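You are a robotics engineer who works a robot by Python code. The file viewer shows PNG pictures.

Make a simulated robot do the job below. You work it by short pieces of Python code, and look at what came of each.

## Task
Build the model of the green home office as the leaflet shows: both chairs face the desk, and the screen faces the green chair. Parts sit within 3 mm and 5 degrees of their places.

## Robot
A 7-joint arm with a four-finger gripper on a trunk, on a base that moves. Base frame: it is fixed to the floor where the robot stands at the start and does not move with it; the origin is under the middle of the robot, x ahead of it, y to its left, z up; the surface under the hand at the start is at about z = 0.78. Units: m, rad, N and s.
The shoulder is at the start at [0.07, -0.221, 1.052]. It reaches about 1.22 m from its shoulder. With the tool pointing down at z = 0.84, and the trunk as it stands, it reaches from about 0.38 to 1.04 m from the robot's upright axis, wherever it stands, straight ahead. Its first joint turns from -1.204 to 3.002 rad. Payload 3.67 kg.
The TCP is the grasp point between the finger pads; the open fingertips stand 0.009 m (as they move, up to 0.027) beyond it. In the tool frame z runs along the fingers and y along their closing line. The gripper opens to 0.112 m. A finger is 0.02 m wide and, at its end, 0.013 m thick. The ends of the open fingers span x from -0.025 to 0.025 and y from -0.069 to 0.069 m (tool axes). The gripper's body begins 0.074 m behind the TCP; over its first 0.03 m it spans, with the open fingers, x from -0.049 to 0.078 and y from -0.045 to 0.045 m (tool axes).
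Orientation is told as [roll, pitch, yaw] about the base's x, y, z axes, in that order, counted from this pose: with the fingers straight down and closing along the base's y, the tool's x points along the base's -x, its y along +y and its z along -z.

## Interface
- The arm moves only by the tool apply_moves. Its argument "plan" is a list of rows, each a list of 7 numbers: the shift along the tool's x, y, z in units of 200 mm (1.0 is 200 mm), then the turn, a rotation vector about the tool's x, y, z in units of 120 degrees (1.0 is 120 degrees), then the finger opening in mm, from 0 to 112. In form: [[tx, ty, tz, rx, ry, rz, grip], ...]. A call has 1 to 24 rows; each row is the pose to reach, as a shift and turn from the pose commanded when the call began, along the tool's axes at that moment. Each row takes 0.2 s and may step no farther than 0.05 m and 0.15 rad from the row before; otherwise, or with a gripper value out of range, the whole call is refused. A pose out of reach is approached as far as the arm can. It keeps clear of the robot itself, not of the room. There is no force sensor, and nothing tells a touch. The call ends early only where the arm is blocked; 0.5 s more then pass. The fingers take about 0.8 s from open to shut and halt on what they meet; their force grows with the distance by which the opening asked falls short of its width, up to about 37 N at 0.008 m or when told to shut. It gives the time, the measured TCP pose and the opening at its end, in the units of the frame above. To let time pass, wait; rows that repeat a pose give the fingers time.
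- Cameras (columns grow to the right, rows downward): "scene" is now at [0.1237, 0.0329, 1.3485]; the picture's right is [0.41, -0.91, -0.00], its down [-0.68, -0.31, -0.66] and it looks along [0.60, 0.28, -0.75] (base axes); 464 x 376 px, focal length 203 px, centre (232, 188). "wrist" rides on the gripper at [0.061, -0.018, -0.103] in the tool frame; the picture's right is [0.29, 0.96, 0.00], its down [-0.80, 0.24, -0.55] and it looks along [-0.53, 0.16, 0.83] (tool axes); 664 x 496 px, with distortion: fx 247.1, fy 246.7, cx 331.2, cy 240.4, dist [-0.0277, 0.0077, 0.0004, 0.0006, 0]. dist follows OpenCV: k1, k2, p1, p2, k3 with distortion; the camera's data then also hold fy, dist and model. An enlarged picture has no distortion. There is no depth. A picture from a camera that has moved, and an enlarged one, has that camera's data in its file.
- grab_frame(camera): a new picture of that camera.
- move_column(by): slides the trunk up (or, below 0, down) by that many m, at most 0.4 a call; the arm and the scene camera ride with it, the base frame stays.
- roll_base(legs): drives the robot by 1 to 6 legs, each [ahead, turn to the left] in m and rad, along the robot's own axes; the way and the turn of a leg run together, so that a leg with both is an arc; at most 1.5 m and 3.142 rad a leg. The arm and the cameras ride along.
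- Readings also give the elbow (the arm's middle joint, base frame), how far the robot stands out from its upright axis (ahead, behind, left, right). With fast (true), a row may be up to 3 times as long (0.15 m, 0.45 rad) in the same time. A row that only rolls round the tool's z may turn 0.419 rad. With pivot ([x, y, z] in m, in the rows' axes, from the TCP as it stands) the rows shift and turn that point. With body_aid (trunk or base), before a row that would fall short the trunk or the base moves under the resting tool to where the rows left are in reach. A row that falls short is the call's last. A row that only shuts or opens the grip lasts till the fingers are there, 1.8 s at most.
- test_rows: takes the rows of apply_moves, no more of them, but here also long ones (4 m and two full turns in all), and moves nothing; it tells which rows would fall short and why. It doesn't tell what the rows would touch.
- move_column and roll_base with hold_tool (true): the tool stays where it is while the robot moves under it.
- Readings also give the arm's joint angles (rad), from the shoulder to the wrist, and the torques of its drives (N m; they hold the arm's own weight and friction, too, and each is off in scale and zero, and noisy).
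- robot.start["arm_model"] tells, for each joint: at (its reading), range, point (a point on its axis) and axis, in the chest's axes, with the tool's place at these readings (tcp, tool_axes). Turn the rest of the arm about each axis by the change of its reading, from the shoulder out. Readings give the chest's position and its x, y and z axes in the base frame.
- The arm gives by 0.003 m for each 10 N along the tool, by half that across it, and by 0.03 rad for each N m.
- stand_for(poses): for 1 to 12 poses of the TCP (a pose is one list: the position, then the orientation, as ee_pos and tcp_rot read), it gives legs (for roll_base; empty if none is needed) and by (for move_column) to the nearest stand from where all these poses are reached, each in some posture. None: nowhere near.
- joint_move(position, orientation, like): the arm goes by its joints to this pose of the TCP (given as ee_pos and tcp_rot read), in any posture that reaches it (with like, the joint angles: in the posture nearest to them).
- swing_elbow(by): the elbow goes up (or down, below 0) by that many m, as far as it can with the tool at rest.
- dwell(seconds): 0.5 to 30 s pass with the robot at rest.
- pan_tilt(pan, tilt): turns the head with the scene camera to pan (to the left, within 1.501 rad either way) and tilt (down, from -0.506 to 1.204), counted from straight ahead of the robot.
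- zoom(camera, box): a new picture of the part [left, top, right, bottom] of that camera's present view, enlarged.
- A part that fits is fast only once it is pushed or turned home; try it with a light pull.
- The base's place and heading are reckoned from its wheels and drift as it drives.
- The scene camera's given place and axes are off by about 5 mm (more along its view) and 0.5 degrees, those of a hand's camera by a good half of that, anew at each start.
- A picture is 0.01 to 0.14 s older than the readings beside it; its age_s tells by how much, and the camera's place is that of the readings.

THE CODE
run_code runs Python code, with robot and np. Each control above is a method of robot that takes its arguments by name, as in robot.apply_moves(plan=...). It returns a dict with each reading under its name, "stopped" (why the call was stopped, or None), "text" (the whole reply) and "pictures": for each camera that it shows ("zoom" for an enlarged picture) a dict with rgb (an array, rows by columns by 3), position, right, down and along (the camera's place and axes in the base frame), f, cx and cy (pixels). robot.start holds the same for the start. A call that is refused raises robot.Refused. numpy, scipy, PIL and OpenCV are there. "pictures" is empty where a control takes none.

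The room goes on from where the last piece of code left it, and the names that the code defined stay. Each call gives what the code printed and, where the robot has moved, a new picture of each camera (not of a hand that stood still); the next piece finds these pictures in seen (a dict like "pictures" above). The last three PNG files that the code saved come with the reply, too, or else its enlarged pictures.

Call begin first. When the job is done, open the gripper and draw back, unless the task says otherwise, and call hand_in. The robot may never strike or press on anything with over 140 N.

Request:
begin()

```text
The code runs in /workdir/runs/start0.
time: 0.0
ee_pos: [0.6071, -0.4146, 1.0768]
tcp_rot: [-0.001, 0.0, 0.0]
gripper_width: 0.1118
joint angles: [2.958, 0.213, -0.237, 1.955, -0.195, -0.963, -0.164]
joint torques: [28.29, -21.61, 5.61, -12.2, 0.15, -0.15, 0.07]
elbow: [0.195, -0.3412, 1.5422]
trunk travel left (down, up): [-0.5, 0.34]
robot x, y, heading: [0.0013, -0.0045, -0.001]
stands out: [0.665, 0.28, 0.3, 0.493]
chest position: [0.0005, -0.0005, 1.0514]
chest axes: [[1.0, 0.0, -0.0001], [0.0, 1.0, 0.0004], [0.0001, -0.0004, 1.0]]
head pan, tilt: [0.428, 0.845]
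at 0 s; pictures: scene, wrist
```

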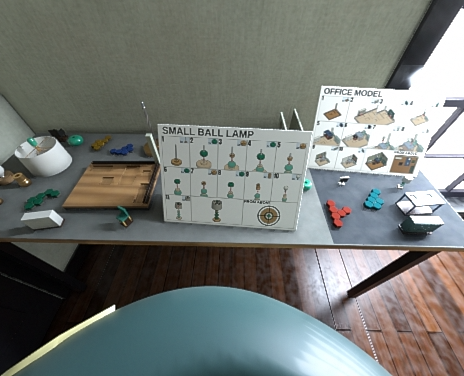

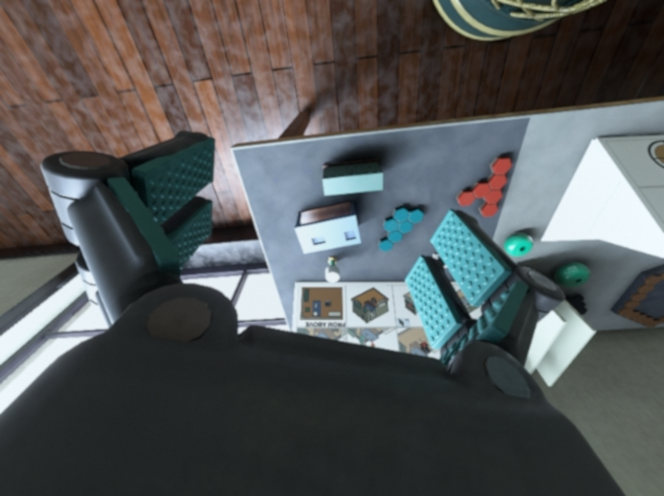

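```python
from PIL import Image
import cv2
print(robot.start.keys())
print(robot.start['arm_model'])
def save(p,name):
    Image.fromarray(p['rgb']).save(name)
r=robot.zoom(camera='scene',box=[305,80,445,180]); save(r['pictures']['zoom'],'a.png')
print(r['pictures']['zoom']['rgb'].shape, {k:v for k,v in r['pictures']['zoom'].items() if k!='rgb'})
r=robot.zoom(camera='scene',box=[0,90,180,240]); save(r['pictures']['zoom'],'b.png')
r=robot.zoom(camera='scene',box=[300,150,464,260]); save(r['pictures']['zoom'],'c.png')
```

```text
dict_keys(['stopped', 'text', 'time', 'ee_pos', 'tcp_rot', 'gripper_width', 'joint angles', 'joint torques', 'elbow', 'trunk travel left (down, up)', 'robot x, y, heading', 'stands out', 'chest position', 'chest axes', 'head pan, tilt', 'pictures', 'arm_model'])
{'at': [2.95798, 0.2131, -0.23806, 1.95512, -0.19478, -0.96395, -0.16424], 'range': [[-1.15192, 2.96706], [-0.40143, 2.56563], [-2.56563, 2.56563], [0.03491, 2.51327], [-2.86234, 2.86234], [-2.00713, 2.00713], [-3.00197, 3.00197]], 'point': [[0.0699, -0.1357, 0.0001], [0.0699, -0.2211, 0.0002], [0.0977, -0.254, 0.1501], [0.1972, -0.3392, 0.4917], [0.3407, -0.3702, 0.4336], [0.6052, -0.4141, 0.2475], [0.6053, -0.4142, 0.1925]], 'axis': [[0.0, -1.0, 0.0004], [0.9832, -0.0001, -0.1824], [0.1783, -0.2111, 0.9611], [0.2693, 0.9499, 0.1587], [0.8105, -0.1346, -0.5701], [-0.1635, -0.9865, 0.0004], [0.0002, -0.0004, -1.0]], 'slides': [False, False, False, False, False, False, False], 'tcp': [0.6053, -0.4142, 0.026], 'tool_axes': [[-1.0, 0.0, -0.0002], [0.0, 1.0, -0.0004], [0.0002, -0.0004, -1.0]]}
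(376, 464, 3) {'position': array([0.1237, 0.0329, 1.3485]), 'right': array([ 4.148e-01, -9.099e-01, -4.000e-04]), 'down': array([-0.6806, -0.31  , -0.6638]), 'along': array([ 0.6039,  0.2756, -0.7479]), 'f': 673.2, 'cx': -241.9, 'cy': 380.2, 'age_s': 0.088}
at 0 s; pictures: a.png, b.png, c.png
```

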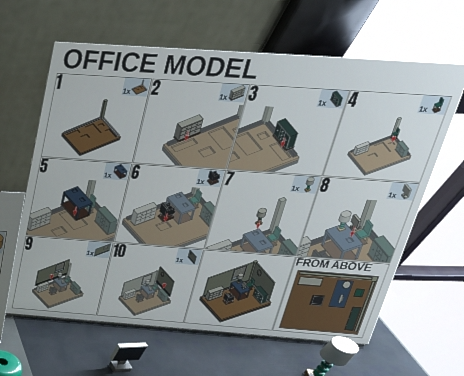

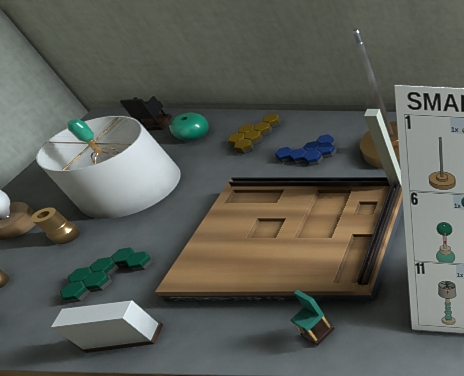

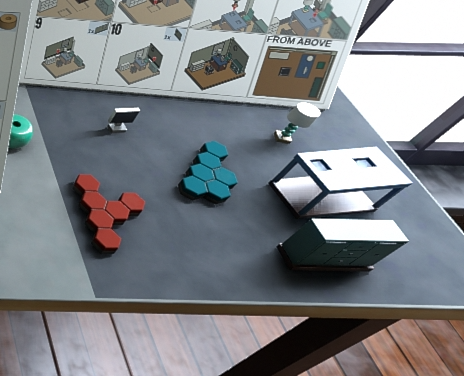

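```python
def zs(cam,box,name=None,scale=2):
    r=robot.zoom(camera=cam,box=box); p=r['pictures']['zoom']
    if name:
        im=Image.fromarray(p['rgb']); im=im.resize((im.width*scale,im.height*scale),Image.LANCZOS); im.save(name)
    return p
def mosaic(ps,name,cols=2,scale=1.5):
    ims=[p['rgb'] if isinstance(p,dict) else p for p in ps]
    h,w=ims[0].shape[:2]
    rows=(len(ims)+cols-1)//cols
    M=np.zeros((rows*h,cols*w,3),np.uint8)
    for i,im in enumerate(ims):
        M[(i//cols)*h:(i//cols+1)*h,(i%cols)*w:(i%cols+1)*w]=im
    Image.fromarray(M).resize((int(cols*w*scale),int(rows*h*scale)),Image.LANCZOS).save(name)
ps=[zs('scene',[x,y,x+49.3,y+40]) for y in (94,118,142) for x in (308,350,392)]
mosaic(ps[:3],'a.png',3,1.3);mosaic(ps[3:6],'b.png',3,1.3);mosaic(ps[6:],'c.png',3,1.3)
```

```text
at 0 s; pictures: a.png, b.png, c.png
```

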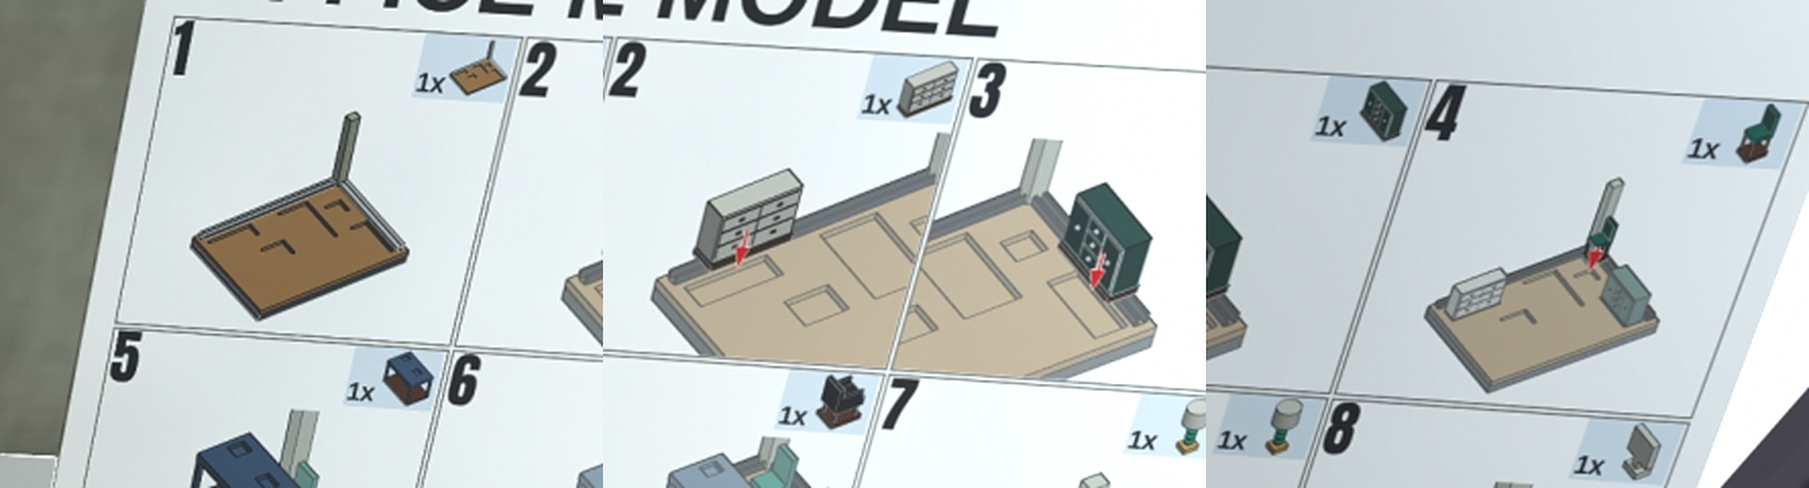

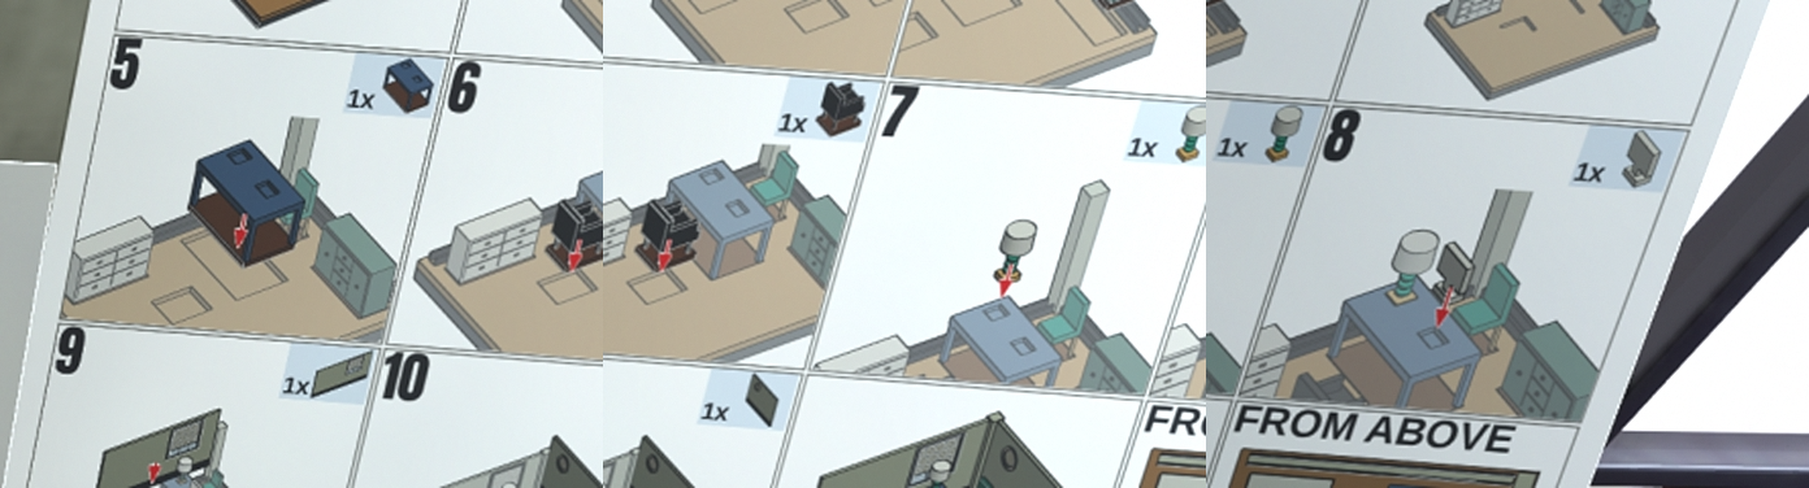

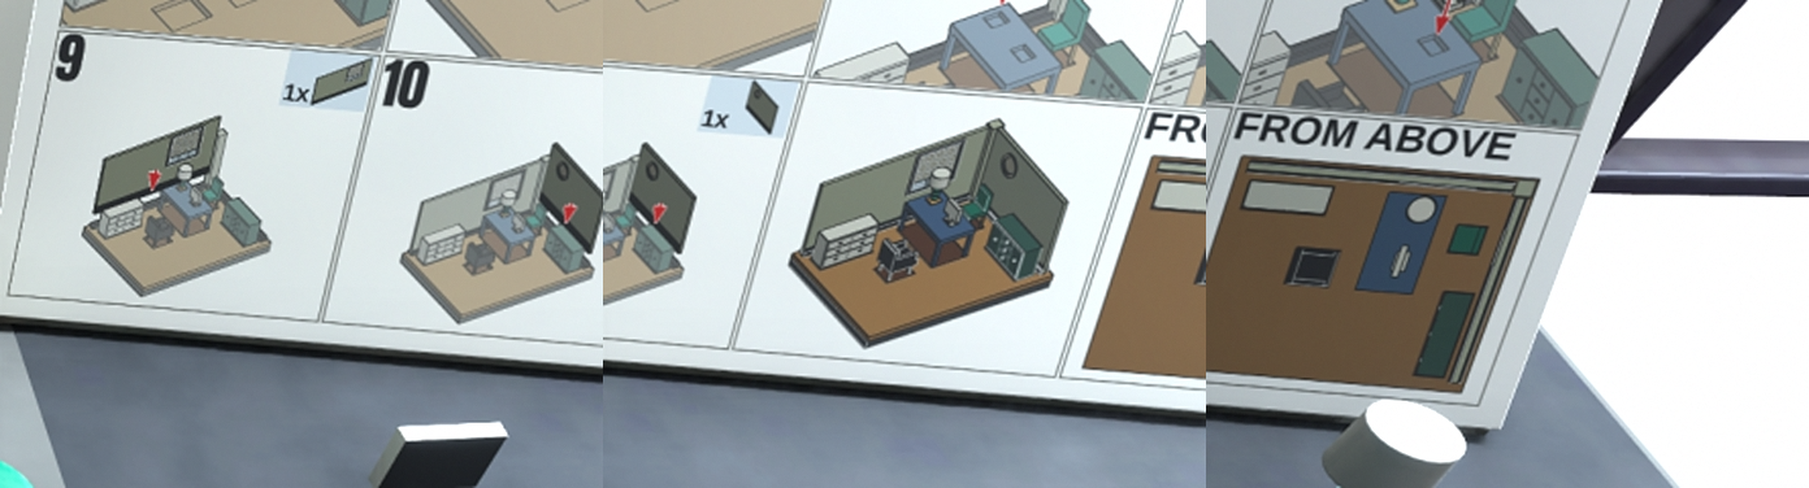

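```python
ps=[]
for pan,tilt in [(-0.6,0.75),(0.0,0.7),(0.9,0.7),(1.4,0.6)]:
    r=robot.pan_tilt(pan=pan,tilt=tilt)
    ps.append(r['pictures']['scene'] if 'scene' in r['pictures'] else robot.grab_frame(camera='scene')['pictures']['scene'])
    print({k:v for k,v in ps[-1].items() if k!='rgb'})
mosaic(ps,'a.png',2,1.8)
print(r['text'])
```

```text
{'position': array([ 0.1207, -0.0489,  1.3564]), 'right': array([-5.653e-01, -8.249e-01, -3.000e-04]), 'down': array([-0.5621,  0.3855, -0.7317]), 'along': array([ 0.6037, -0.4135, -0.6816]), 'f': 203.1, 'cx': 232.0, 'cy': 188.0, 'age_s': 0.105}
{'position': array([ 1.3790e-01, -6.0000e-04,  1.3608e+00]), 'right': array([-3.e-04, -1.e+00, -4.e-04]), 'down': array([-6.435e-01,  5.000e-04, -7.655e-01]), 'along': array([ 0.7655,  0.    , -0.6435]), 'f': 203.1, 'cx': 232.0, 'cy': 188.0, 'age_s': 0.099}
{'position': array([0.1046, 0.0682, 1.3609]), 'right': array([ 7.847e-01, -6.199e-01, -3.000e-04]), 'down': array([-0.3989, -0.5045, -0.7657]), 'along': array([ 0.4745,  0.601 , -0.6432]), 'f': 203.1, 'cx': 232.0, 'cy': 188.0, 'age_s': 0.092}
{'position': array([0.0657, 0.0894, 1.3698]), 'right': array([ 9.854e-01, -1.702e-01, -2.000e-04]), 'down': array([-0.0962, -0.556 , -0.8256]), 'along': array([ 0.1404,  0.8136, -0.5643]), 'f': 203.1, 'cx': 232.0, 'cy': 188.0, 'age_s': 0.083}
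time: 6.0
ee_pos: [0.607, -0.4144, 1.0766]
tcp_rot: [-0.001, 0.0, 0.0]
gripper_width: 0.1118
joint angles: [2.958, 0.213, -0.237, 1.955, -0.194, -0.963, -0.164]
joint torques: [28.46, -21.56, 5.66, -11.97, 0.15, -0.05, 0.15]
elbow: [0.195, -0.3412, 1.5422]
trunk travel left (down, up): [-0.5, 0.34]
robot x, y, heading: [0.0013, -0.0045, -0.001]
stands out: [0.665, 0.28, 0.3, 0.493]
chest position: [0.0005, -0.0005, 1.0514]
chest axes: [[1.0, 0.0, -0.0001], [0.0, 1.0, 0.0004], [0.0001, -0.0004, 1.0]]
head pan, tilt: [1.4, 0.6]
at 6 s; pictures: scene, wrist, a.png
```

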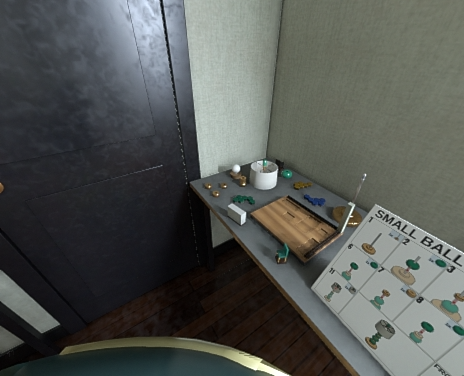

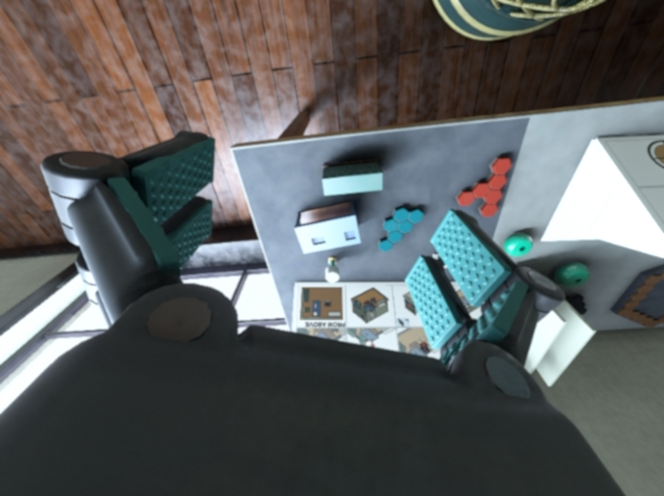

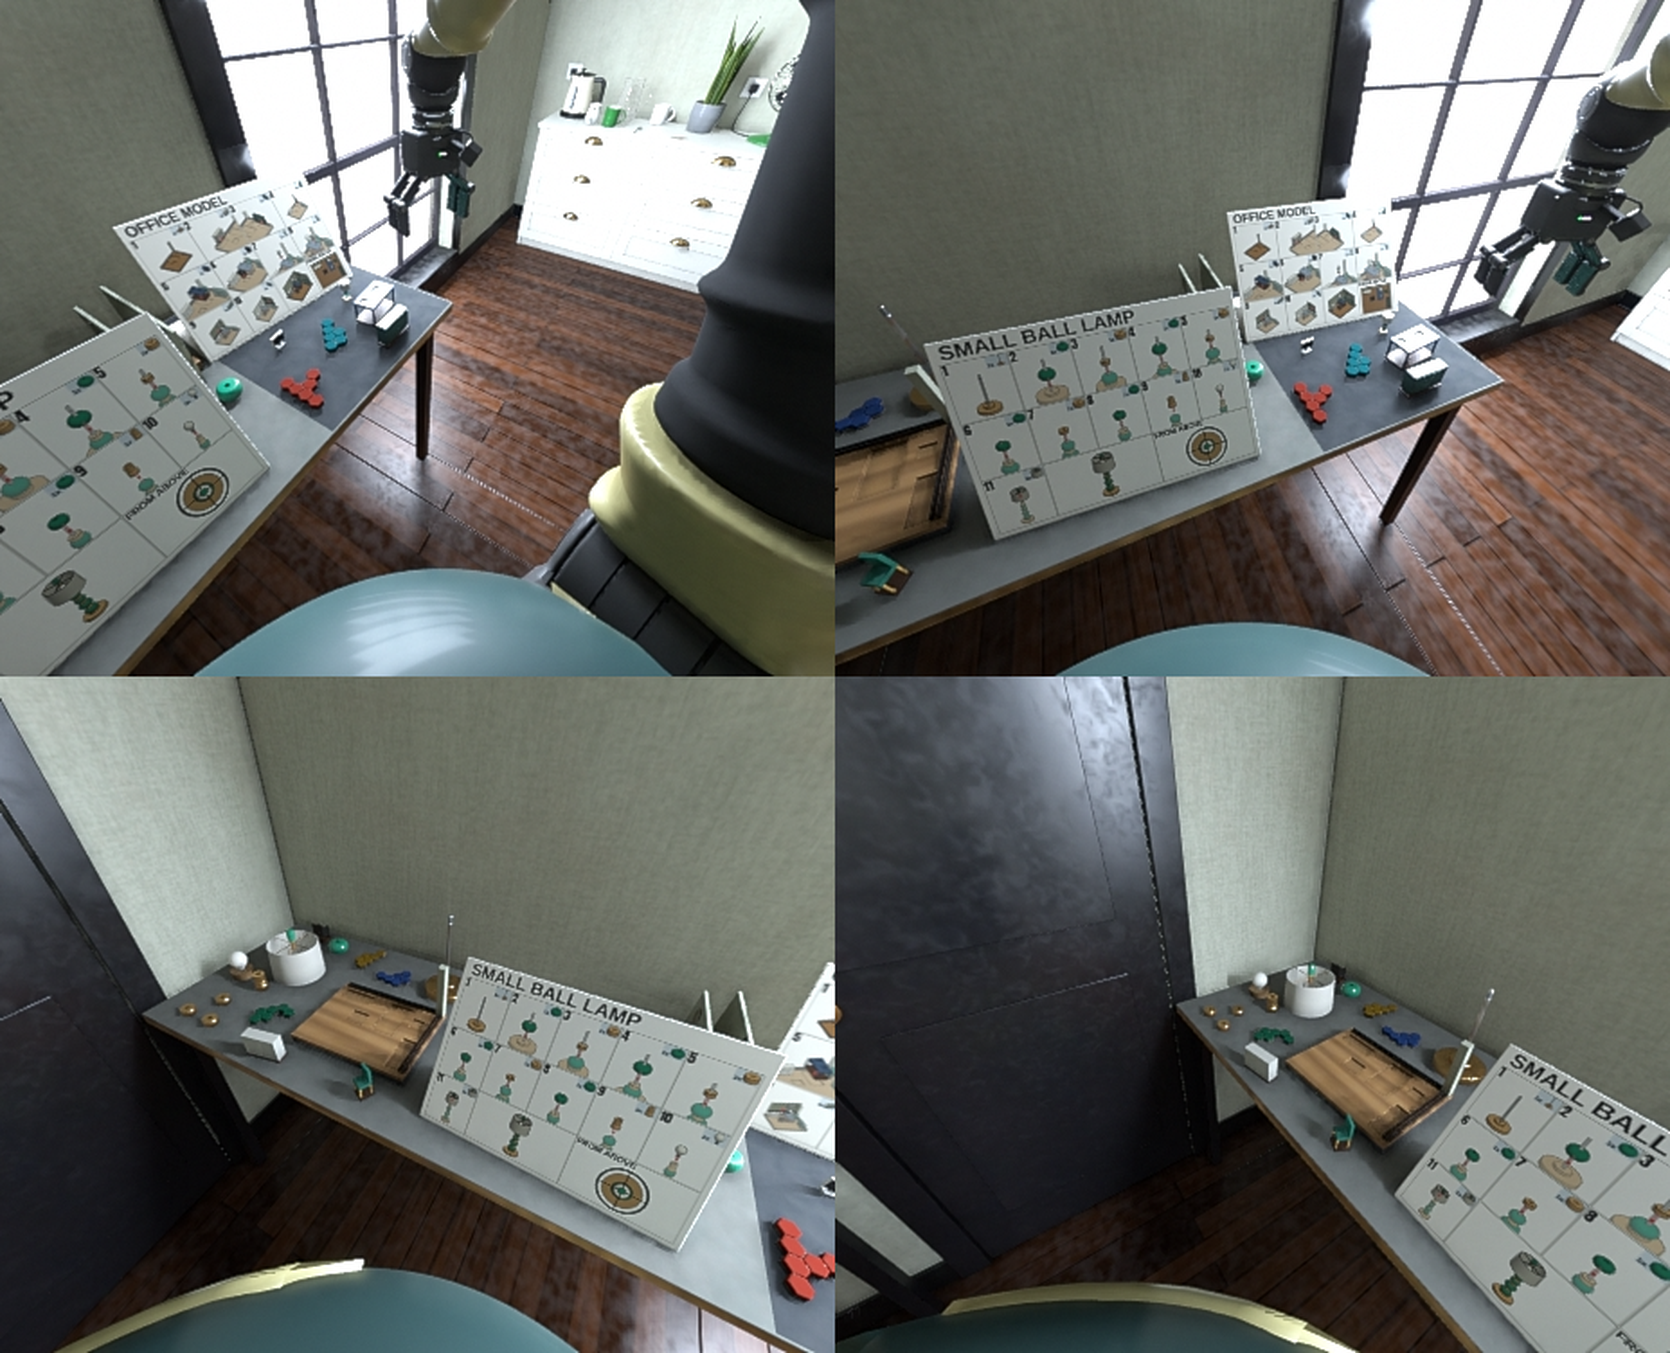

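```python
from scipy.spatial.transform import Rotation as Rot
def proj(p,P):
    P=np.asarray(P,float); d=P-p['position']
    x=d@p['right']; y=d@p['down']; z=d@p['along']
    xn=x/z; yn=y/z
    if 'dist' in p and p['dist'] is not None:
        k1,k2,p1,p2,k3=p['dist']; r2=xn*xn+yn*yn
        rad=1+k1*r2+k2*r2*r2+k3*r2**3
        xd=xn*rad+2*p1*xn*yn+p2*(r2+2*xn*xn); yd=yn*rad+p1*(r2+2*yn*yn)+2*p2*xn*yn
        xn,yn=xd,yd
    return np.stack([p['f']*xn+p['cx'],p.get('fy',p['f'])*yn+p['cy']],-1),z
def ray(p,u,v):
    xn=(u-p['cx'])/p['f']; yn=(v-p['cy'])/p.get('fy',p['f'])
    if 'dist' in p and p['dist'] is not None:
        K=np.eye(3); pt=cv2.undistortPoints(np.array([[[xn,yn]]],float),K,np.array(p['dist'],float))[0,0]; xn,yn=pt
    d=p['right']*xn+p['down']*yn+p['along']
    return d/np.linalg.norm(d)
def hit(p,u,v,z=0.78):
    d=ray(p,u,v); t=(z-p['position'][2])/d[2]; return p['position']+t*d
def tri(obs):
    A=np.zeros((3,3));b=np.zeros(3)
    for p,u,v in obs:
        d=ray(p,u,v);M=np.eye(3)-np.outer(d,d);A+=M;b+=M@p['position']
    X=np.linalg.solve(A,b)
    err=[np.linalg.norm(np.cross(X-p['position'],ray(p,u,v))) for p,u,v in obs]
    return X,np.round(err,4)
print({k:v for k,v in seen['wrist'].items() if k!='rgb'})
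s0=robot.start['pictures']['scene']
for n,(u,v) in dict(edgeL=(0,240),edgeR=(463,248),backL=(60,135),backR=(420,172),plateFL=(62,208),plateFR=(146,208),plateBL=(90,162),dresser=(42,226),gchair=(125,223),bchair=(58,140),cab=(416,232),desk=(416,213),lamp=(400,189),mon=(342,185),leafL=(163,222),leafR=(297,232)).items():
    print(n,hit(s0,u,v).round(3))
p=ps[3]
for n,(u,v) in dict(corner=(189,182),back=(268,150),door1=(198,264),door2=(80,330)).items(): print(n,hit(p,u,v,0.78 if 'door' not in n else 0).round(3))
p=ps[1]
print(hit(p,371,212).round(3))
```

```text
{'position': array([ 0.5432, -0.4323,  1.1799]), 'right': array([-0.2877,  0.9577,  0.0018]), 'down': array([0.7981, 0.2388, 0.5531]), 'along': array([ 0.5294,  0.1606, -0.8331]), 'f': 247.1, 'cx': 331.2, 'cy': 240.4, 'fy': 246.7, 'dist': array([-0.0277,  0.0077,  0.0004,  0.0006,  0.    ]), 'model': 'radial', 'age_s': 0.106}
edgeL [0.096 0.799 0.78 ]
edgeR [ 0.65  -0.479  0.78 ]
backL [0.55  1.149 0.78 ]
backR [ 0.974 -0.41   0.78 ]
plateFL [0.256 0.737 0.78 ]
plateFR [0.376 0.474 0.78 ]
plateBL [0.468 0.849 0.78 ]
dresser [0.181 0.73  0.78 ]
gchair [0.3   0.496 0.78 ]
bchair [0.518 1.119 0.78 ]
cab [ 0.654 -0.36   0.78 ]
desk [ 0.737 -0.369  0.78 ]
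lamp [ 0.838 -0.329  0.78 ]
mon [ 0.769 -0.131  0.78 ]
leafL [0.355 0.386 0.78 ]
leafR [ 0.499 -0.02   0.78 ]
corner [-0.006  1.036  0.78 ]
back [0.545 1.366 0.78 ]
door1 [-0.029  1.084  0.   ]
door2 [-0.732  0.752  0.   ]
[ 0.683 -0.542  0.78 ]
at 6 s; pictures: none, as the robot has not moved
```

```python
R0=np.diag([-1.,1.,-1.])
def rpy2R(r): return Rot.from_euler('xyz',r).as_matrix()@R0
def R2rpy(R): return Rot.from_matrix(R@R0.T).as_euler('xyz')
S={}
def upd(r):
    S['p']=np.array(r['ee_pos'],float); S['R']=rpy2R(r['tcp_rot']); S['w']=r['gripper_width']; S['r']=r
    if r.get('stopped'): print('STOPPED:',r['stopped'])
    return r
S['g']=112.
def status():
    r=S['r']; print('t',r['time'],'p',S['p'].round(4),'rpy',np.round(r['tcp_rot'],3),'w',S['w'],'q',np.round(r['joint angles'],2),'elbow',r['elbow'],'base',r['robot x, y, heading'])
def rowof(p,R,g,p0=None,Rr=None):
    p0=S['p'] if p0 is None else p0; Rr=S['R'] if Rr is None else Rr
    t=Rr.T@(np.asarray(p)-p0)/0.2
    rv=Rot.from_matrix(Rr.T@R).as_rotvec()/np.radians(120)
    return [float(x) for x in (*t,*rv,g)]
def goto(p=None,R=None,g=None,step=0.04,rstep=0.12,hold=1,test=True):
    p=S['p'].copy() if p is None else np.asarray(p,float); R=S['R'].copy() if R is None else R
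    if g is not None: S['g']=float(g)
    if test and (np.linalg.norm(p-S['p'])>0.06 or Rot.from_matrix(S['R'].T@R).magnitude()>0.2):
        t=robot.test_rows(plan=[rowof(p,R,S['g'])]); S['test']=t
        if 'short' in t['text'] and 'no row' not in t['text'].lower(): print('TEST:',t['text'])
    while True:
        d=p-S['p']; rv=Rot.from_matrix(S['R'].T@R).as_rotvec()
        n=max(1,int(np.ceil(max(np.linalg.norm(d)/step,np.linalg.norm(rv)/rstep))))
        fr=[(i+1)/n for i in range(n)]
        last=n+hold<=24
        fr=fr+[1.]*hold if last else fr[:22]
        plan=[rowof(S['p']+d*f,S['R']@Rot.from_rotvec(rv*f).as_matrix(),S['g']) for f in fr]
        r=upd(robot.apply_moves(plan=plan))
        if r['stopped'] or last: break
    return r
def snap(cam):
    r=robot.grab_frame(camera=cam); return r['pictures'][cam]
TH=0.41
def ab(a,b,z): return np.array([a*np.cos(TH)-b*np.sin(TH),a*np.sin(TH)+b*np.cos(TH),z])
def toab(P): return np.array([P[0]*np.cos(TH)+P[1]*np.sin(TH),-P[0]*np.sin(TH)+P[1]*np.cos(TH),P[2]])
upd(robot.move_column(by=0.3)); status()
upd(robot.pan_tilt(pan=0.41,tilt=0.9))
s1=snap('scene')
zs('scene',[150,100,350,250],'a.png')
zs('scene',[20,110,190,260],'b.png')
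print(robot.test_rows(plan=[[0,0,0.1,0,0,0,112]])['text'])
```

```text
t 10.2 p [ 0.6055 -0.4156  1.3769] rpy [0.001 0.    0.   ] w 0.1118 q [ 2.96  0.22 -0.24  1.95 -0.2  -0.97 -0.16] elbow [0.196, -0.3412, 1.8408] base [0.0013, -0.0045, -0.001]
every row is in reach
at 12 s; pictures: scene, wrist, a.png, b.png
```

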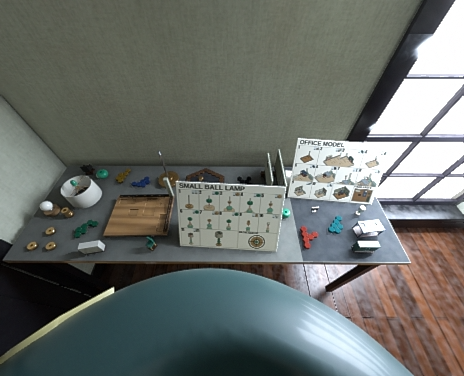

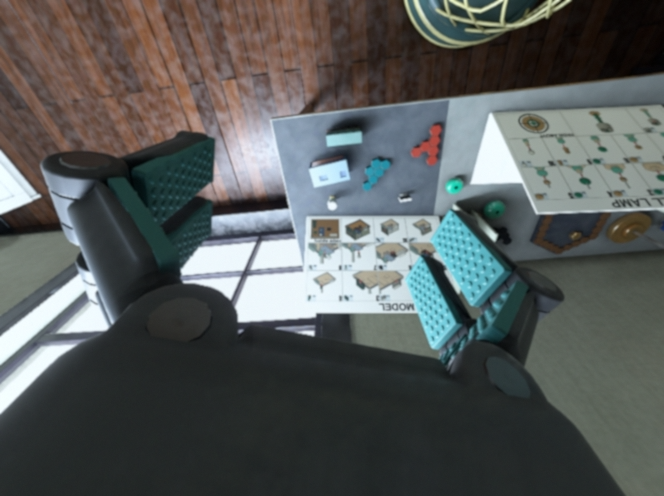

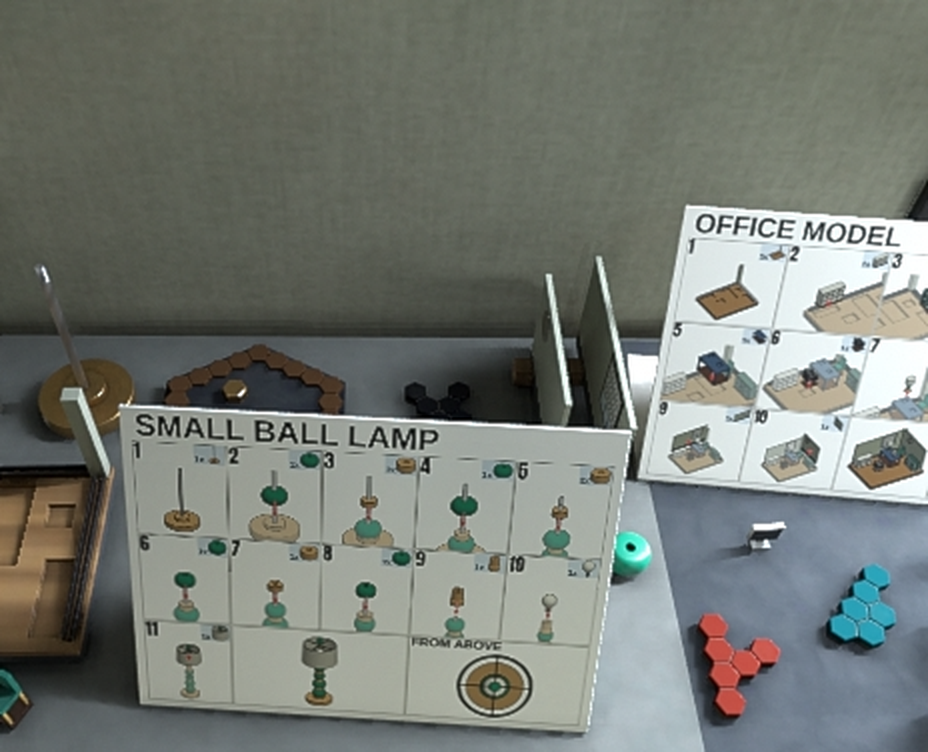

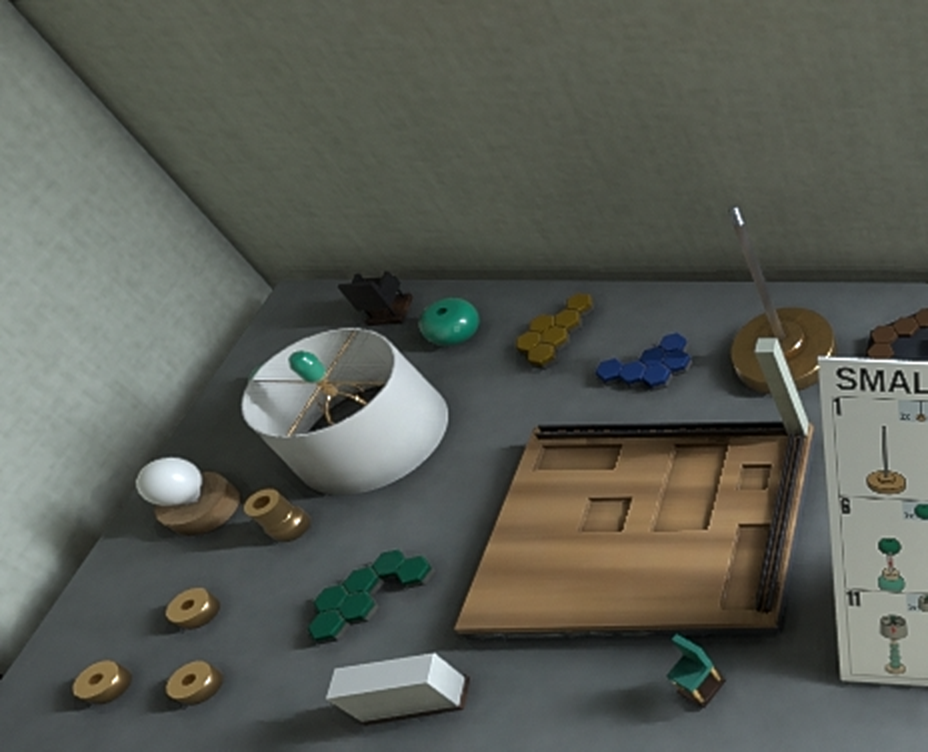

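```python
for n,(a,b) in dict(lampTL=((157,123),(176,181)),lampTR=((312,131),(287,186)),rod=((142,102),(159,151)),post=((147,134),(165.5,178.5)),offTL=((321,86),(298,137)),w1=((280,111),(268,153)),w2=((295,108),(279,149)),lampBR=((297,232),(276.5,251)),plateFL=((62,207),(103,235.5))).items():
    X,e=tri([(s0,*a),(s1,*b)]); print(n,X.round(3),toab(X).round(3),e)
for n,(u,v) in dict(FL=(3,261),FR=(411,263),BL=(70,164),bch=(88,172),dres=(92,251),gch=(153,248),cab=(364,250),desk=(367,235),lamp=(359,215),mon=(314,212),plFL=(103,236),plFR=(164,236),plBL=(118,194),plBR=(169,195)).items():
    print(n,toab(hit(s1,u,v)).round(3))
```

```text
lampTL [0.498 0.43  1.049] [0.628 0.196 1.049] [0.0009 0.0009]
lampTR [0.655 0.034 1.037] [ 0.615 -0.23   1.037] [0.0009 0.0009]
rod [0.658 0.643 0.997] [0.86  0.327 0.997] [0.0008 0.0008]
post [0.557 0.552 0.946] [0.731 0.285 0.946] [0.0024 0.0024]
offTL [0.971 0.058 1.037] [ 0.914 -0.334  1.037] [0.0008 0.0008]
w1 [0.918 0.178 0.938] [ 0.913 -0.202  0.938] [0.0018 0.0018]
w2 [0.975 0.132 0.934] [ 0.947 -0.267  0.934] [0.0012 0.0012]
lampBR [ 0.515 -0.018  0.757] [ 0.465 -0.222  0.757] [0.0042 0.0042]
plateFL [0.257 0.722 0.795] [0.523 0.56  0.795] [0.0009 0.0009]
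FL [0.415 0.945 0.78 ]
FR [ 0.408 -0.769  0.78 ]
BL [0.992 0.95  0.78 ]
bch [0.926 0.813 0.78 ]
dres [0.458 0.589 0.78 ]
gch [0.472 0.327 0.78 ]
cab [ 0.464 -0.595  0.78 ]
desk [ 0.534 -0.637  0.78 ]
lamp [ 0.64  -0.642  0.78 ]
mon [ 0.657 -0.426  0.78 ]
plFL [0.528 0.569 0.78 ]
plFR [0.529 0.29  0.78 ]
plBL [0.768 0.584 0.78 ]
plBR [0.761 0.313 0.78 ]
at 12 s; pictures: none, as the robot has not moved
```

```python
def goto(p=None,R=None,g=None,step=0.04,rstep=0.12,hold=1,test=True):
    p=S['p'].copy() if p is None else np.asarray(p,float); R=S['R'].copy() if R is None else R
    if g is not None: S['g']=float(g)
    if test and (np.linalg.norm(p-S['p'])>0.06 or Rot.from_matrix(S['R'].T@R).magnitude()>0.2):
        t=robot.test_rows(plan=[rowof(p,R,S['g'])]); S['test']=t
        if 'every row is in reach' not in t['text']: raise RuntimeError('TEST: '+t['text'])
    while True:
        d=p-S['p']; rv=Rot.from_matrix(S['R'].T@R).as_rotvec()
        n=max(1,int(np.ceil(max(np.linalg.norm(d)/step,np.linalg.norm(rv)/rstep))))
        fr=[(i+1)/n for i in range(n)]
        last=n+hold<=24
        fr=fr+[1.]*hold if last else fr[:22]
        plan=[rowof(S['p']+d*f,S['R']@Rot.from_rotvec(rv*f).as_matrix(),S['g']) for f in fr]
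        r=upd(robot.apply_moves(plan=plan))
        if r['stopped']: raise RuntimeError('stopped: '+r['text'])
        if last: break
    return r
goto([0.47,-0.28,1.36]); status(); print(S['r']['stands out'])
r=upd(robot.roll_base(legs=[[0,0.41+1.406],[0.304,0],[0,-1.406]])); status(); print(r['text'])
upd(robot.pan_tilt(pan=0.0,tilt=0.9))
```

```text
Traceback (most recent call last):
  File "code7", line 19, in <module>
    goto([0.47,-0.28,1.36]); status(); print(S['r']['stands out'])
    ~~~~^^^^^^^^^^^^^^^^^^^
  File "code7", line 7, in goto
    if 'every row is in reach' not in t['text']: raise RuntimeError('TEST: '+t['text'])
                                                 ^^^^^^^^^^^^^^^^^^^^^^^^^^^^^^^^^^^^^^
RuntimeError: TEST: would fall short: row 1 (row 1: the arm would meet the robot's body; short by 0.079 m and 0.0 rad; another posture of the arm reaches the last pose; with body_aid the robot looks for a place from which the rows are in reach)
at 12 s; pictures: scene, wrist
```

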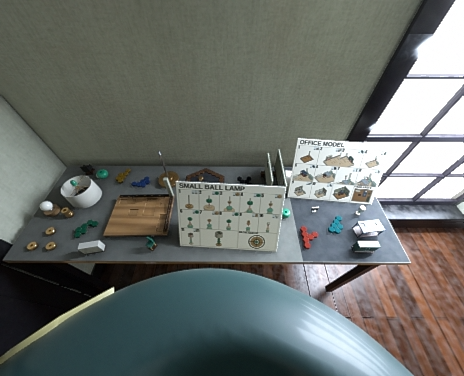

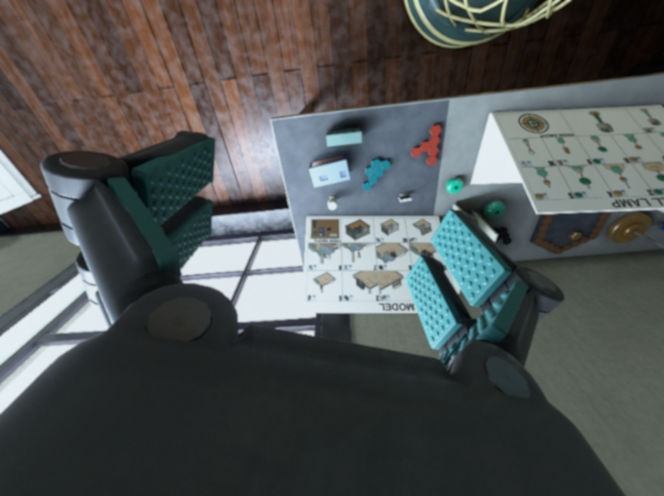

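```python
for P in [(0.45,-0.41,1.2),(0.45,-0.3,1.2),(0.5,-0.3,1.2),(0.45,-0.41,1.25),(0.5,-0.41,1.3),(0.4,-0.45,1.2)]:
    print(P,robot.test_rows(plan=[rowof(P,S['R'],112)])['text'])
```

```text
(0.45, -0.41, 1.2) every row is in reach
(0.45, -0.3, 1.2) every row is in reach
(0.5, -0.3, 1.2) every row is in reach
(0.45, -0.41, 1.25) every row is in reach
(0.5, -0.41, 1.3) every row is in reach
(0.4, -0.45, 1.2) every row is in reach
at 12 s; pictures: scene, wrist
```

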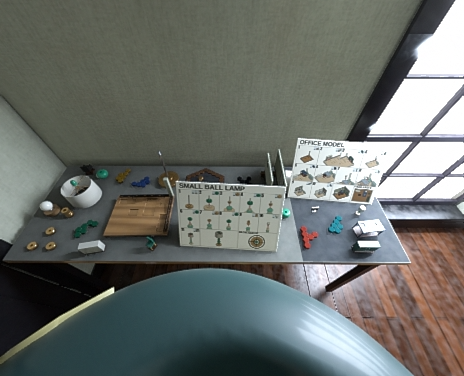

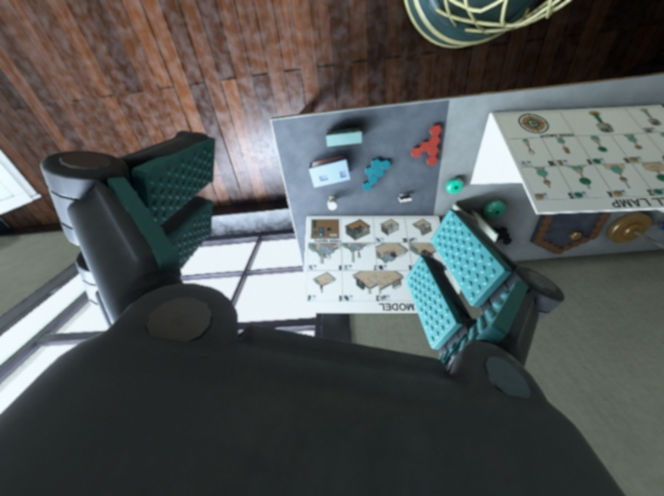

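```python
goto([0.45,-0.38,1.22]); status(); print(S['r']['stands out'])
r=upd(robot.roll_base(legs=[[0,0.41+1.406],[0.304,0],[0,-1.406]])); status(); print(r['text'])
upd(robot.pan_tilt(pan=0.0,tilt=0.9))
```

```text
t 13.7 p [ 0.4494 -0.3792  1.22  ] rpy [-0.001  0.     0.   ] w 0.1118 q [ 2.94  0.13 -0.36  2.42 -0.1  -0.48 -0.3 ] elbow [0.2025, -0.3017, 1.8522] base [0.0013, -0.0045, -0.001]
[0.515, 0.28, 0.3, 0.458]
t 23.8 p [0.4978 0.1169 1.2199] rpy [0.    0.002 0.382] w 0.1118 q [ 2.94  0.13 -0.37  2.42 -0.1  -0.49 -0.3 ] elbow [0.2399, 0.0993, 1.8502] base [-0.0621, 0.3062, 0.381]
time: 23.8
ee_pos: [0.4978, 0.1169, 1.2199]
tcp_rot: [0.0, 0.002, 0.382]
gripper_width: 0.1118
joint angles: [2.943, 0.127, -0.367, 2.424, -0.098, -0.487, -0.298]
joint torques: [22.87, -17.0, 2.39, -8.24, 0.1, -0.18, 0.18]
elbow: [0.2399, 0.0993, 1.8502]
trunk travel left (down, up): [-0.8, 0.04]
robot x, y, heading: [-0.0621, 0.3062, 0.381]
stands out: [0.515, 0.28, 0.3, 0.458]
chest position: [-0.0608, 0.3013, 1.3521]
chest axes: [[0.9278, 0.373, -0.0004], [-0.373, 0.9278, 0.0002], [0.0004, 0.0, 1.0]]
head pan, tilt: [0.41, 0.899]
at 25 s; pictures: scene, wrist
```

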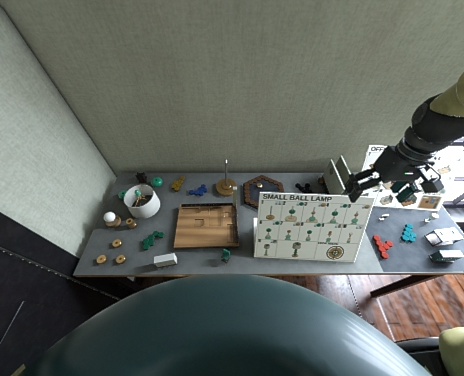

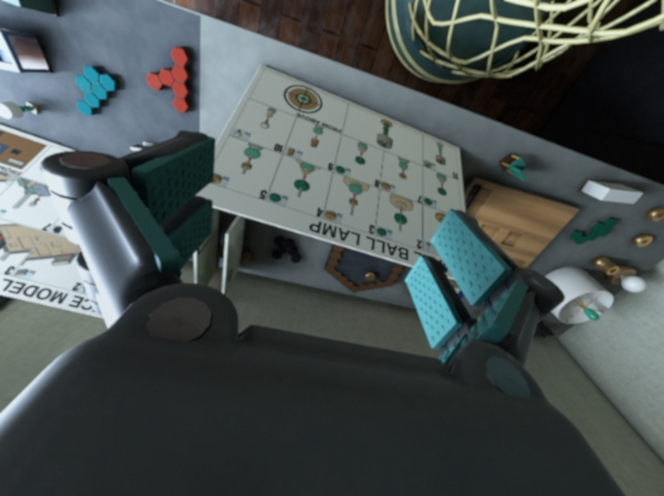

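```python
def Ry(yaw,tilt=0.,roll=0.):
    # yaw in the table frame; tilt about tool y, roll about tool x
    return rpy2R([0,0,TH+yaw])@Rot.from_rotvec([0,tilt,0]).as_matrix()@Rot.from_rotvec([roll,0,0]).as_matrix()
goto(ab(0.60,0.1,1.2),Ry(0)); status()
goto(ab(0.60,0.44,1.15),Ry(0)); status()
goto(ab(0.60,0.46,1.0),Ry(0)); status()
```

```text
t 27.6 p [0.5096 0.3295 1.1995] rpy [-0.003 -0.003  0.409] w 0.1118 q [ 2.79 -0.08  0.04  2.3   0.11 -0.5  -0.06] elbow [0.2668, 0.2368, 1.8277] base [-0.0621, 0.3062, 0.383]
t 32.1 p [0.3734 0.6444 1.1543] rpy [0.003 0.    0.407] w 0.1118 q [ 2.48 -0.13  0.76  2.02 -0.62 -0.64  1.2 ] elbow [0.3616, 0.3315, 1.7399] base [-0.0621, 0.3062, 0.383]
t 33.7 p [0.3676 0.6608 0.9984] rpy [-0.003  0.006  0.417] w 0.1118 q [ 2.27 -0.31  0.63  1.95 -0.77 -0.44  1.33] elbow [0.3836, 0.4361, 1.6484] base [-0.0621, 0.3062, 0.383]
at 34 s; pictures: scene, wrist
```

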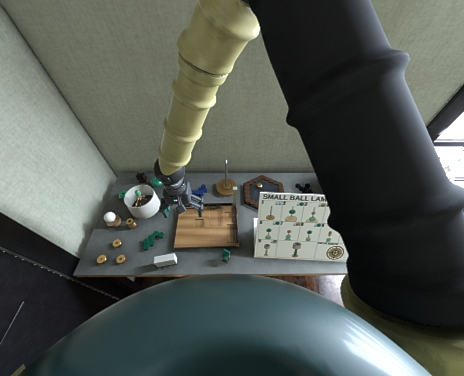

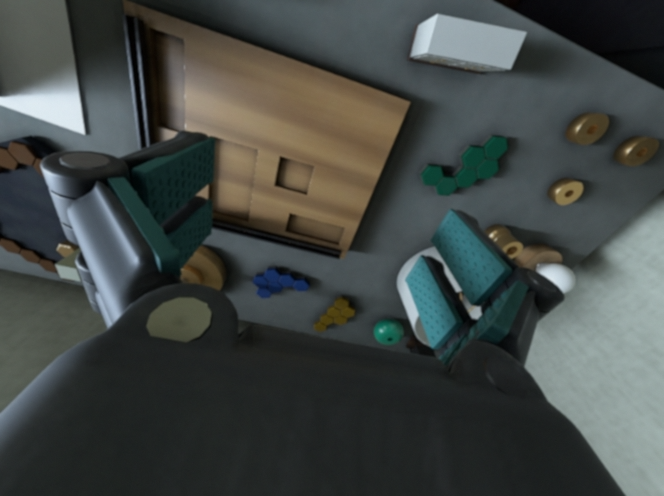

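```python
import time
def hires(cam,box,k=3):
    W,H=(664,496) if cam=='wrist' else (464,376)
    tw,th=W/k,H/k
    nx=max(1,int(np.ceil((box[2]-box[0]-tw)/(tw*0.9)-1e-6))+1); ny=max(1,int(np.ceil((box[3]-box[1]-th)/(th*0.9)-1e-6))+1)
    xs=np.linspace(box[0],max(box[0],box[2]-tw),nx); ys=np.linspace(box[1],max(box[1],box[3]-th),ny)
    xs=np.clip(xs,0,W-tw); ys=np.clip(ys,0,H-th)
    ts=[robot.zoom(camera=cam,box=[float(x),float(y),float(x+tw),float(y+th)])['pictures']['zoom'] for y in ys for x in xs]
    if len(ts)==1:
        o=dict(ts[0])
    else:
        f=float(np.mean([t['f'] for t in ts]))
        x0=min((0-t['cx'])/t['f'] for t in ts); x1=max((W-t['cx'])/t['f'] for t in ts)
        y0=min((0-t['cy'])/t['f'] for t in ts); y1=max((H-t['cy'])/t['f'] for t in ts)
        Wd,Hd=int((x1-x0)*f),int((y1-y0)*f); cx,cy=-x0*f,-y0*f
        acc=np.zeros((Hd,Wd,3),np.float32); ws=np.zeros((Hd,Wd),np.float32)
        wy,wx=np.mgrid[0:H,0:W]; wt=(np.minimum(np.minimum(wx,W-1-wx),np.minimum(wy,H-1-wy))).astype(np.float32).clip(0,30)
        for t in ts:
            s=f/t['f']; M=np.array([[s,0,cx-0.5-s*(t['cx']-0.5)],[0,s,cy-0.5-s*(t['cy']-0.5)]])
            w=cv2.warpAffine(wt,M,(Wd,Hd)); acc+=cv2.warpAffine(t['rgb'].astype(np.float32),M,(Wd,Hd),flags=cv2.INTER_CUBIC)*w[...,None]; ws+=w
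        o=dict(ts[0]); o.update(rgb=(acc/np.maximum(ws,1e-3)[...,None]).clip(0,255).astype(np.uint8),f=f,cx=cx,cy=cy)
    o['tp']=S['p'].copy(); o['tR']=S['R'].copy(); o['cam']=cam; o['w']=S['w']
    S['tiles']=ts
    return o
t=time.time(); h=hires('wrist',[100,0,560,300],3); print(time.time()-t,h['rgb'].shape)
for t in S['tiles']: print({k:v for k,v in t.items() if k!='rgb'})
save(h,'a.png')
```

```text
6.1204609870910645 (900, 1385, 3)
{'position': array([0.3184, 0.6198, 1.102 ]), 'right': array([-6.509e-01,  7.592e-01,  5.000e-04]), 'down': array([0.6342, 0.5433, 0.5501]), 'along': array([ 0.4174,  0.3584, -0.8351]), 'f': 714.7, 'cx': 690.2, 'cy': 716.1, 'age_s': 0.113}
{'position': array([0.3184, 0.6198, 1.102 ]), 'right': array([-6.509e-01,  7.592e-01,  5.000e-04]), 'down': array([0.6342, 0.5433, 0.5501]), 'along': array([ 0.4174,  0.3584, -0.8351]), 'f': 718.2, 'cx': 336.2, 'cy': 717.2, 'age_s': 0.113}
{'position': array([0.3184, 0.6198, 1.102 ]), 'right': array([-6.509e-01,  7.592e-01,  5.000e-04]), 'down': array([0.6342, 0.5433, 0.5501]), 'along': array([ 0.4174,  0.3584, -0.8351]), 'f': 717.2, 'cx': -18.9, 'cy': 716.9, 'age_s': 0.113}
{'position': array([0.3184, 0.6198, 1.102 ]), 'right': array([-6.509e-01,  7.592e-01,  5.000e-04]), 'down': array([0.6342, 0.5433, 0.5501]), 'along': array([ 0.4174,  0.3584, -0.8351]), 'f': 723.3, 'cx': 692.9, 'cy': 318.6, 'age_s': 0.113}
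{'position': array([0.3184, 0.6198, 1.102 ]), 'right': array([-6.509e-01,  7.592e-01,  5.000e-04]), 'down': array([0.6342, 0.5433, 0.5501]), 'along': array([ 0.4174,  0.3584, -0.8351]), 'f': 733.5, 'cx': 336.0, 'cy': 318.7, 'age_s': 0.113}
{'position': array([0.3184, 0.6198, 1.102 ]), 'right': array([-6.509e-01,  7.592e-01,  5.000e-04]), 'down': array([0.6342, 0.5433, 0.5501]), 'along': array([ 0.4174,  0.3584, -0.8351]), 'f': 726.3, 'cx': -22.0, 'cy': 318.7, 'age_s': 0.113}
at 34 s; pictures: a.png
```

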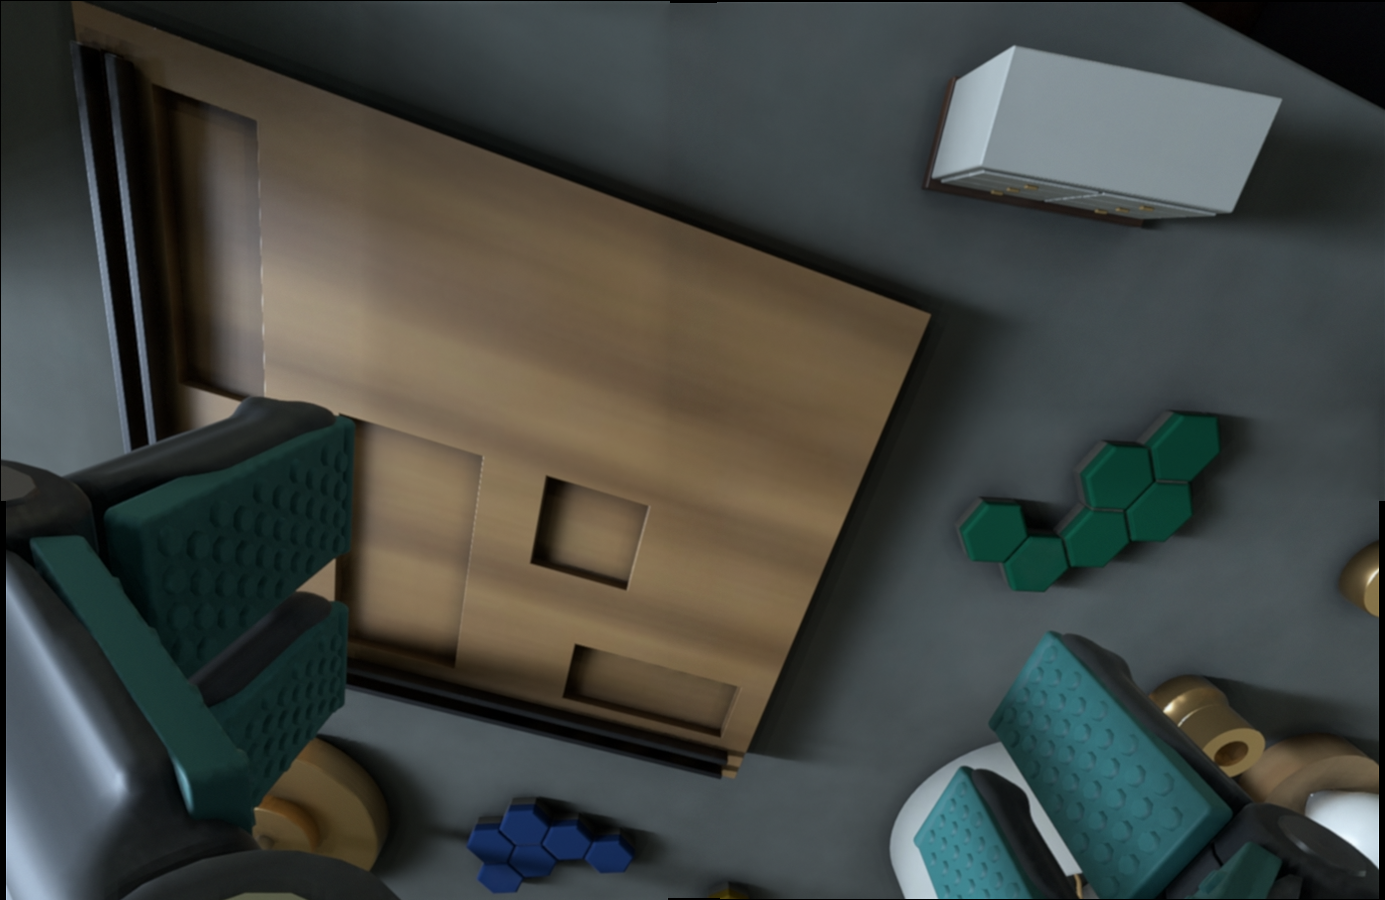

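```python
V=[h]
def view(p,R,box=[100,0,560,320],k=3):
    goto(p,R,hold=2); upd(robot.dwell(seconds=0.5)); v=hires('wrist',box,k); return v
for (a,b,z,yaw) in [(0.70,0.42,1.02,0.0),(0.64,0.44,1.0,-0.8),(0.66,0.43,1.0,0.8),(0.66,0.42,1.0,1.57),(0.66,0.44,1.0,2.4),(0.65,0.43,1.0,3.14)]:
    try:
        if abs(yaw-0.8)<1e-6: goto(None,Ry(0))
        V.append(view(ab(a,b,z),Ry(yaw))); status()
    except RuntimeError as e: print(e)
def fit_to(im,w,h):
    o=np.zeros((h,w,3),np.uint8); s=min(w/im.shape[1],h/im.shape[0]); r=cv2.resize(im,None,fx=s,fy=s,interpolation=cv2.INTER_AREA); o[:r.shape[0],:r.shape[1]]=r[:h,:w]; return o
mosaic([fit_to(v['rgb'],690,480) for v in V[1:]],'a.png',3,1)
```

```text
t 36.2 p [0.4742 0.6647 1.0184] rpy [0.004 0.001 0.41 ] w 0.1118 q [ 2.2  -0.16  0.61  1.81 -0.77 -0.58  1.15] elbow [0.4466, 0.3773, 1.6269] base [-0.0621, 0.3062, 0.381]
t 39.4 p [0.4117 0.6565 1.0011] rpy [ 0.002  0.001 -0.392] w 0.1118 q [ 2.18 -0.16  0.68  1.91 -0.98 -0.56  2.22] elbow [0.4515, 0.3841, 1.6151] base [-0.0621, 0.3062, 0.381]
t 43.9 p [0.4325 0.6575 1.0002] rpy [0.003 0.002 1.213] w 0.1118 q [ 2.    0.03  0.85  1.88 -1.26 -0.81  0.73] elbow [0.53, 0.3151, 1.546] base [-0.0621, 0.3062, 0.381]
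t 46.6 p [0.4392 0.6488 1.0015] rpy [1.000e-03 2.000e-03 1.982e+00] w 0.1118 q [ 1.95  0.1   0.91  1.89 -1.34 -0.89 -0.02] elbow [0.5496, 0.2858, 1.5168] base [-0.0621, 0.3062, 0.381]
t 48.9 p [0.4298 0.6662 0.9994] rpy [-1.000e-03  6.000e-03  2.806e+00] w 0.1118 q [ 1.89  0.09  0.97  1.86 -1.39 -0.95 -0.81] elbow [0.5568, 0.2908, 1.495] base [-0.0621, 0.3062, 0.381]
t 51.5 p [0.4242 0.6543 1.0004] rpy [-2.000e-03 -4.000e-03 -2.732e+00] w 0.1118 q [ 1.86  0.13  1.    1.9  -1.43 -0.99 -1.53] elbow [0.5702, 0.2731, 1.4793] base [-0.0621, 0.3062, 0.381]
at 51 s; pictures: scene, wrist
```

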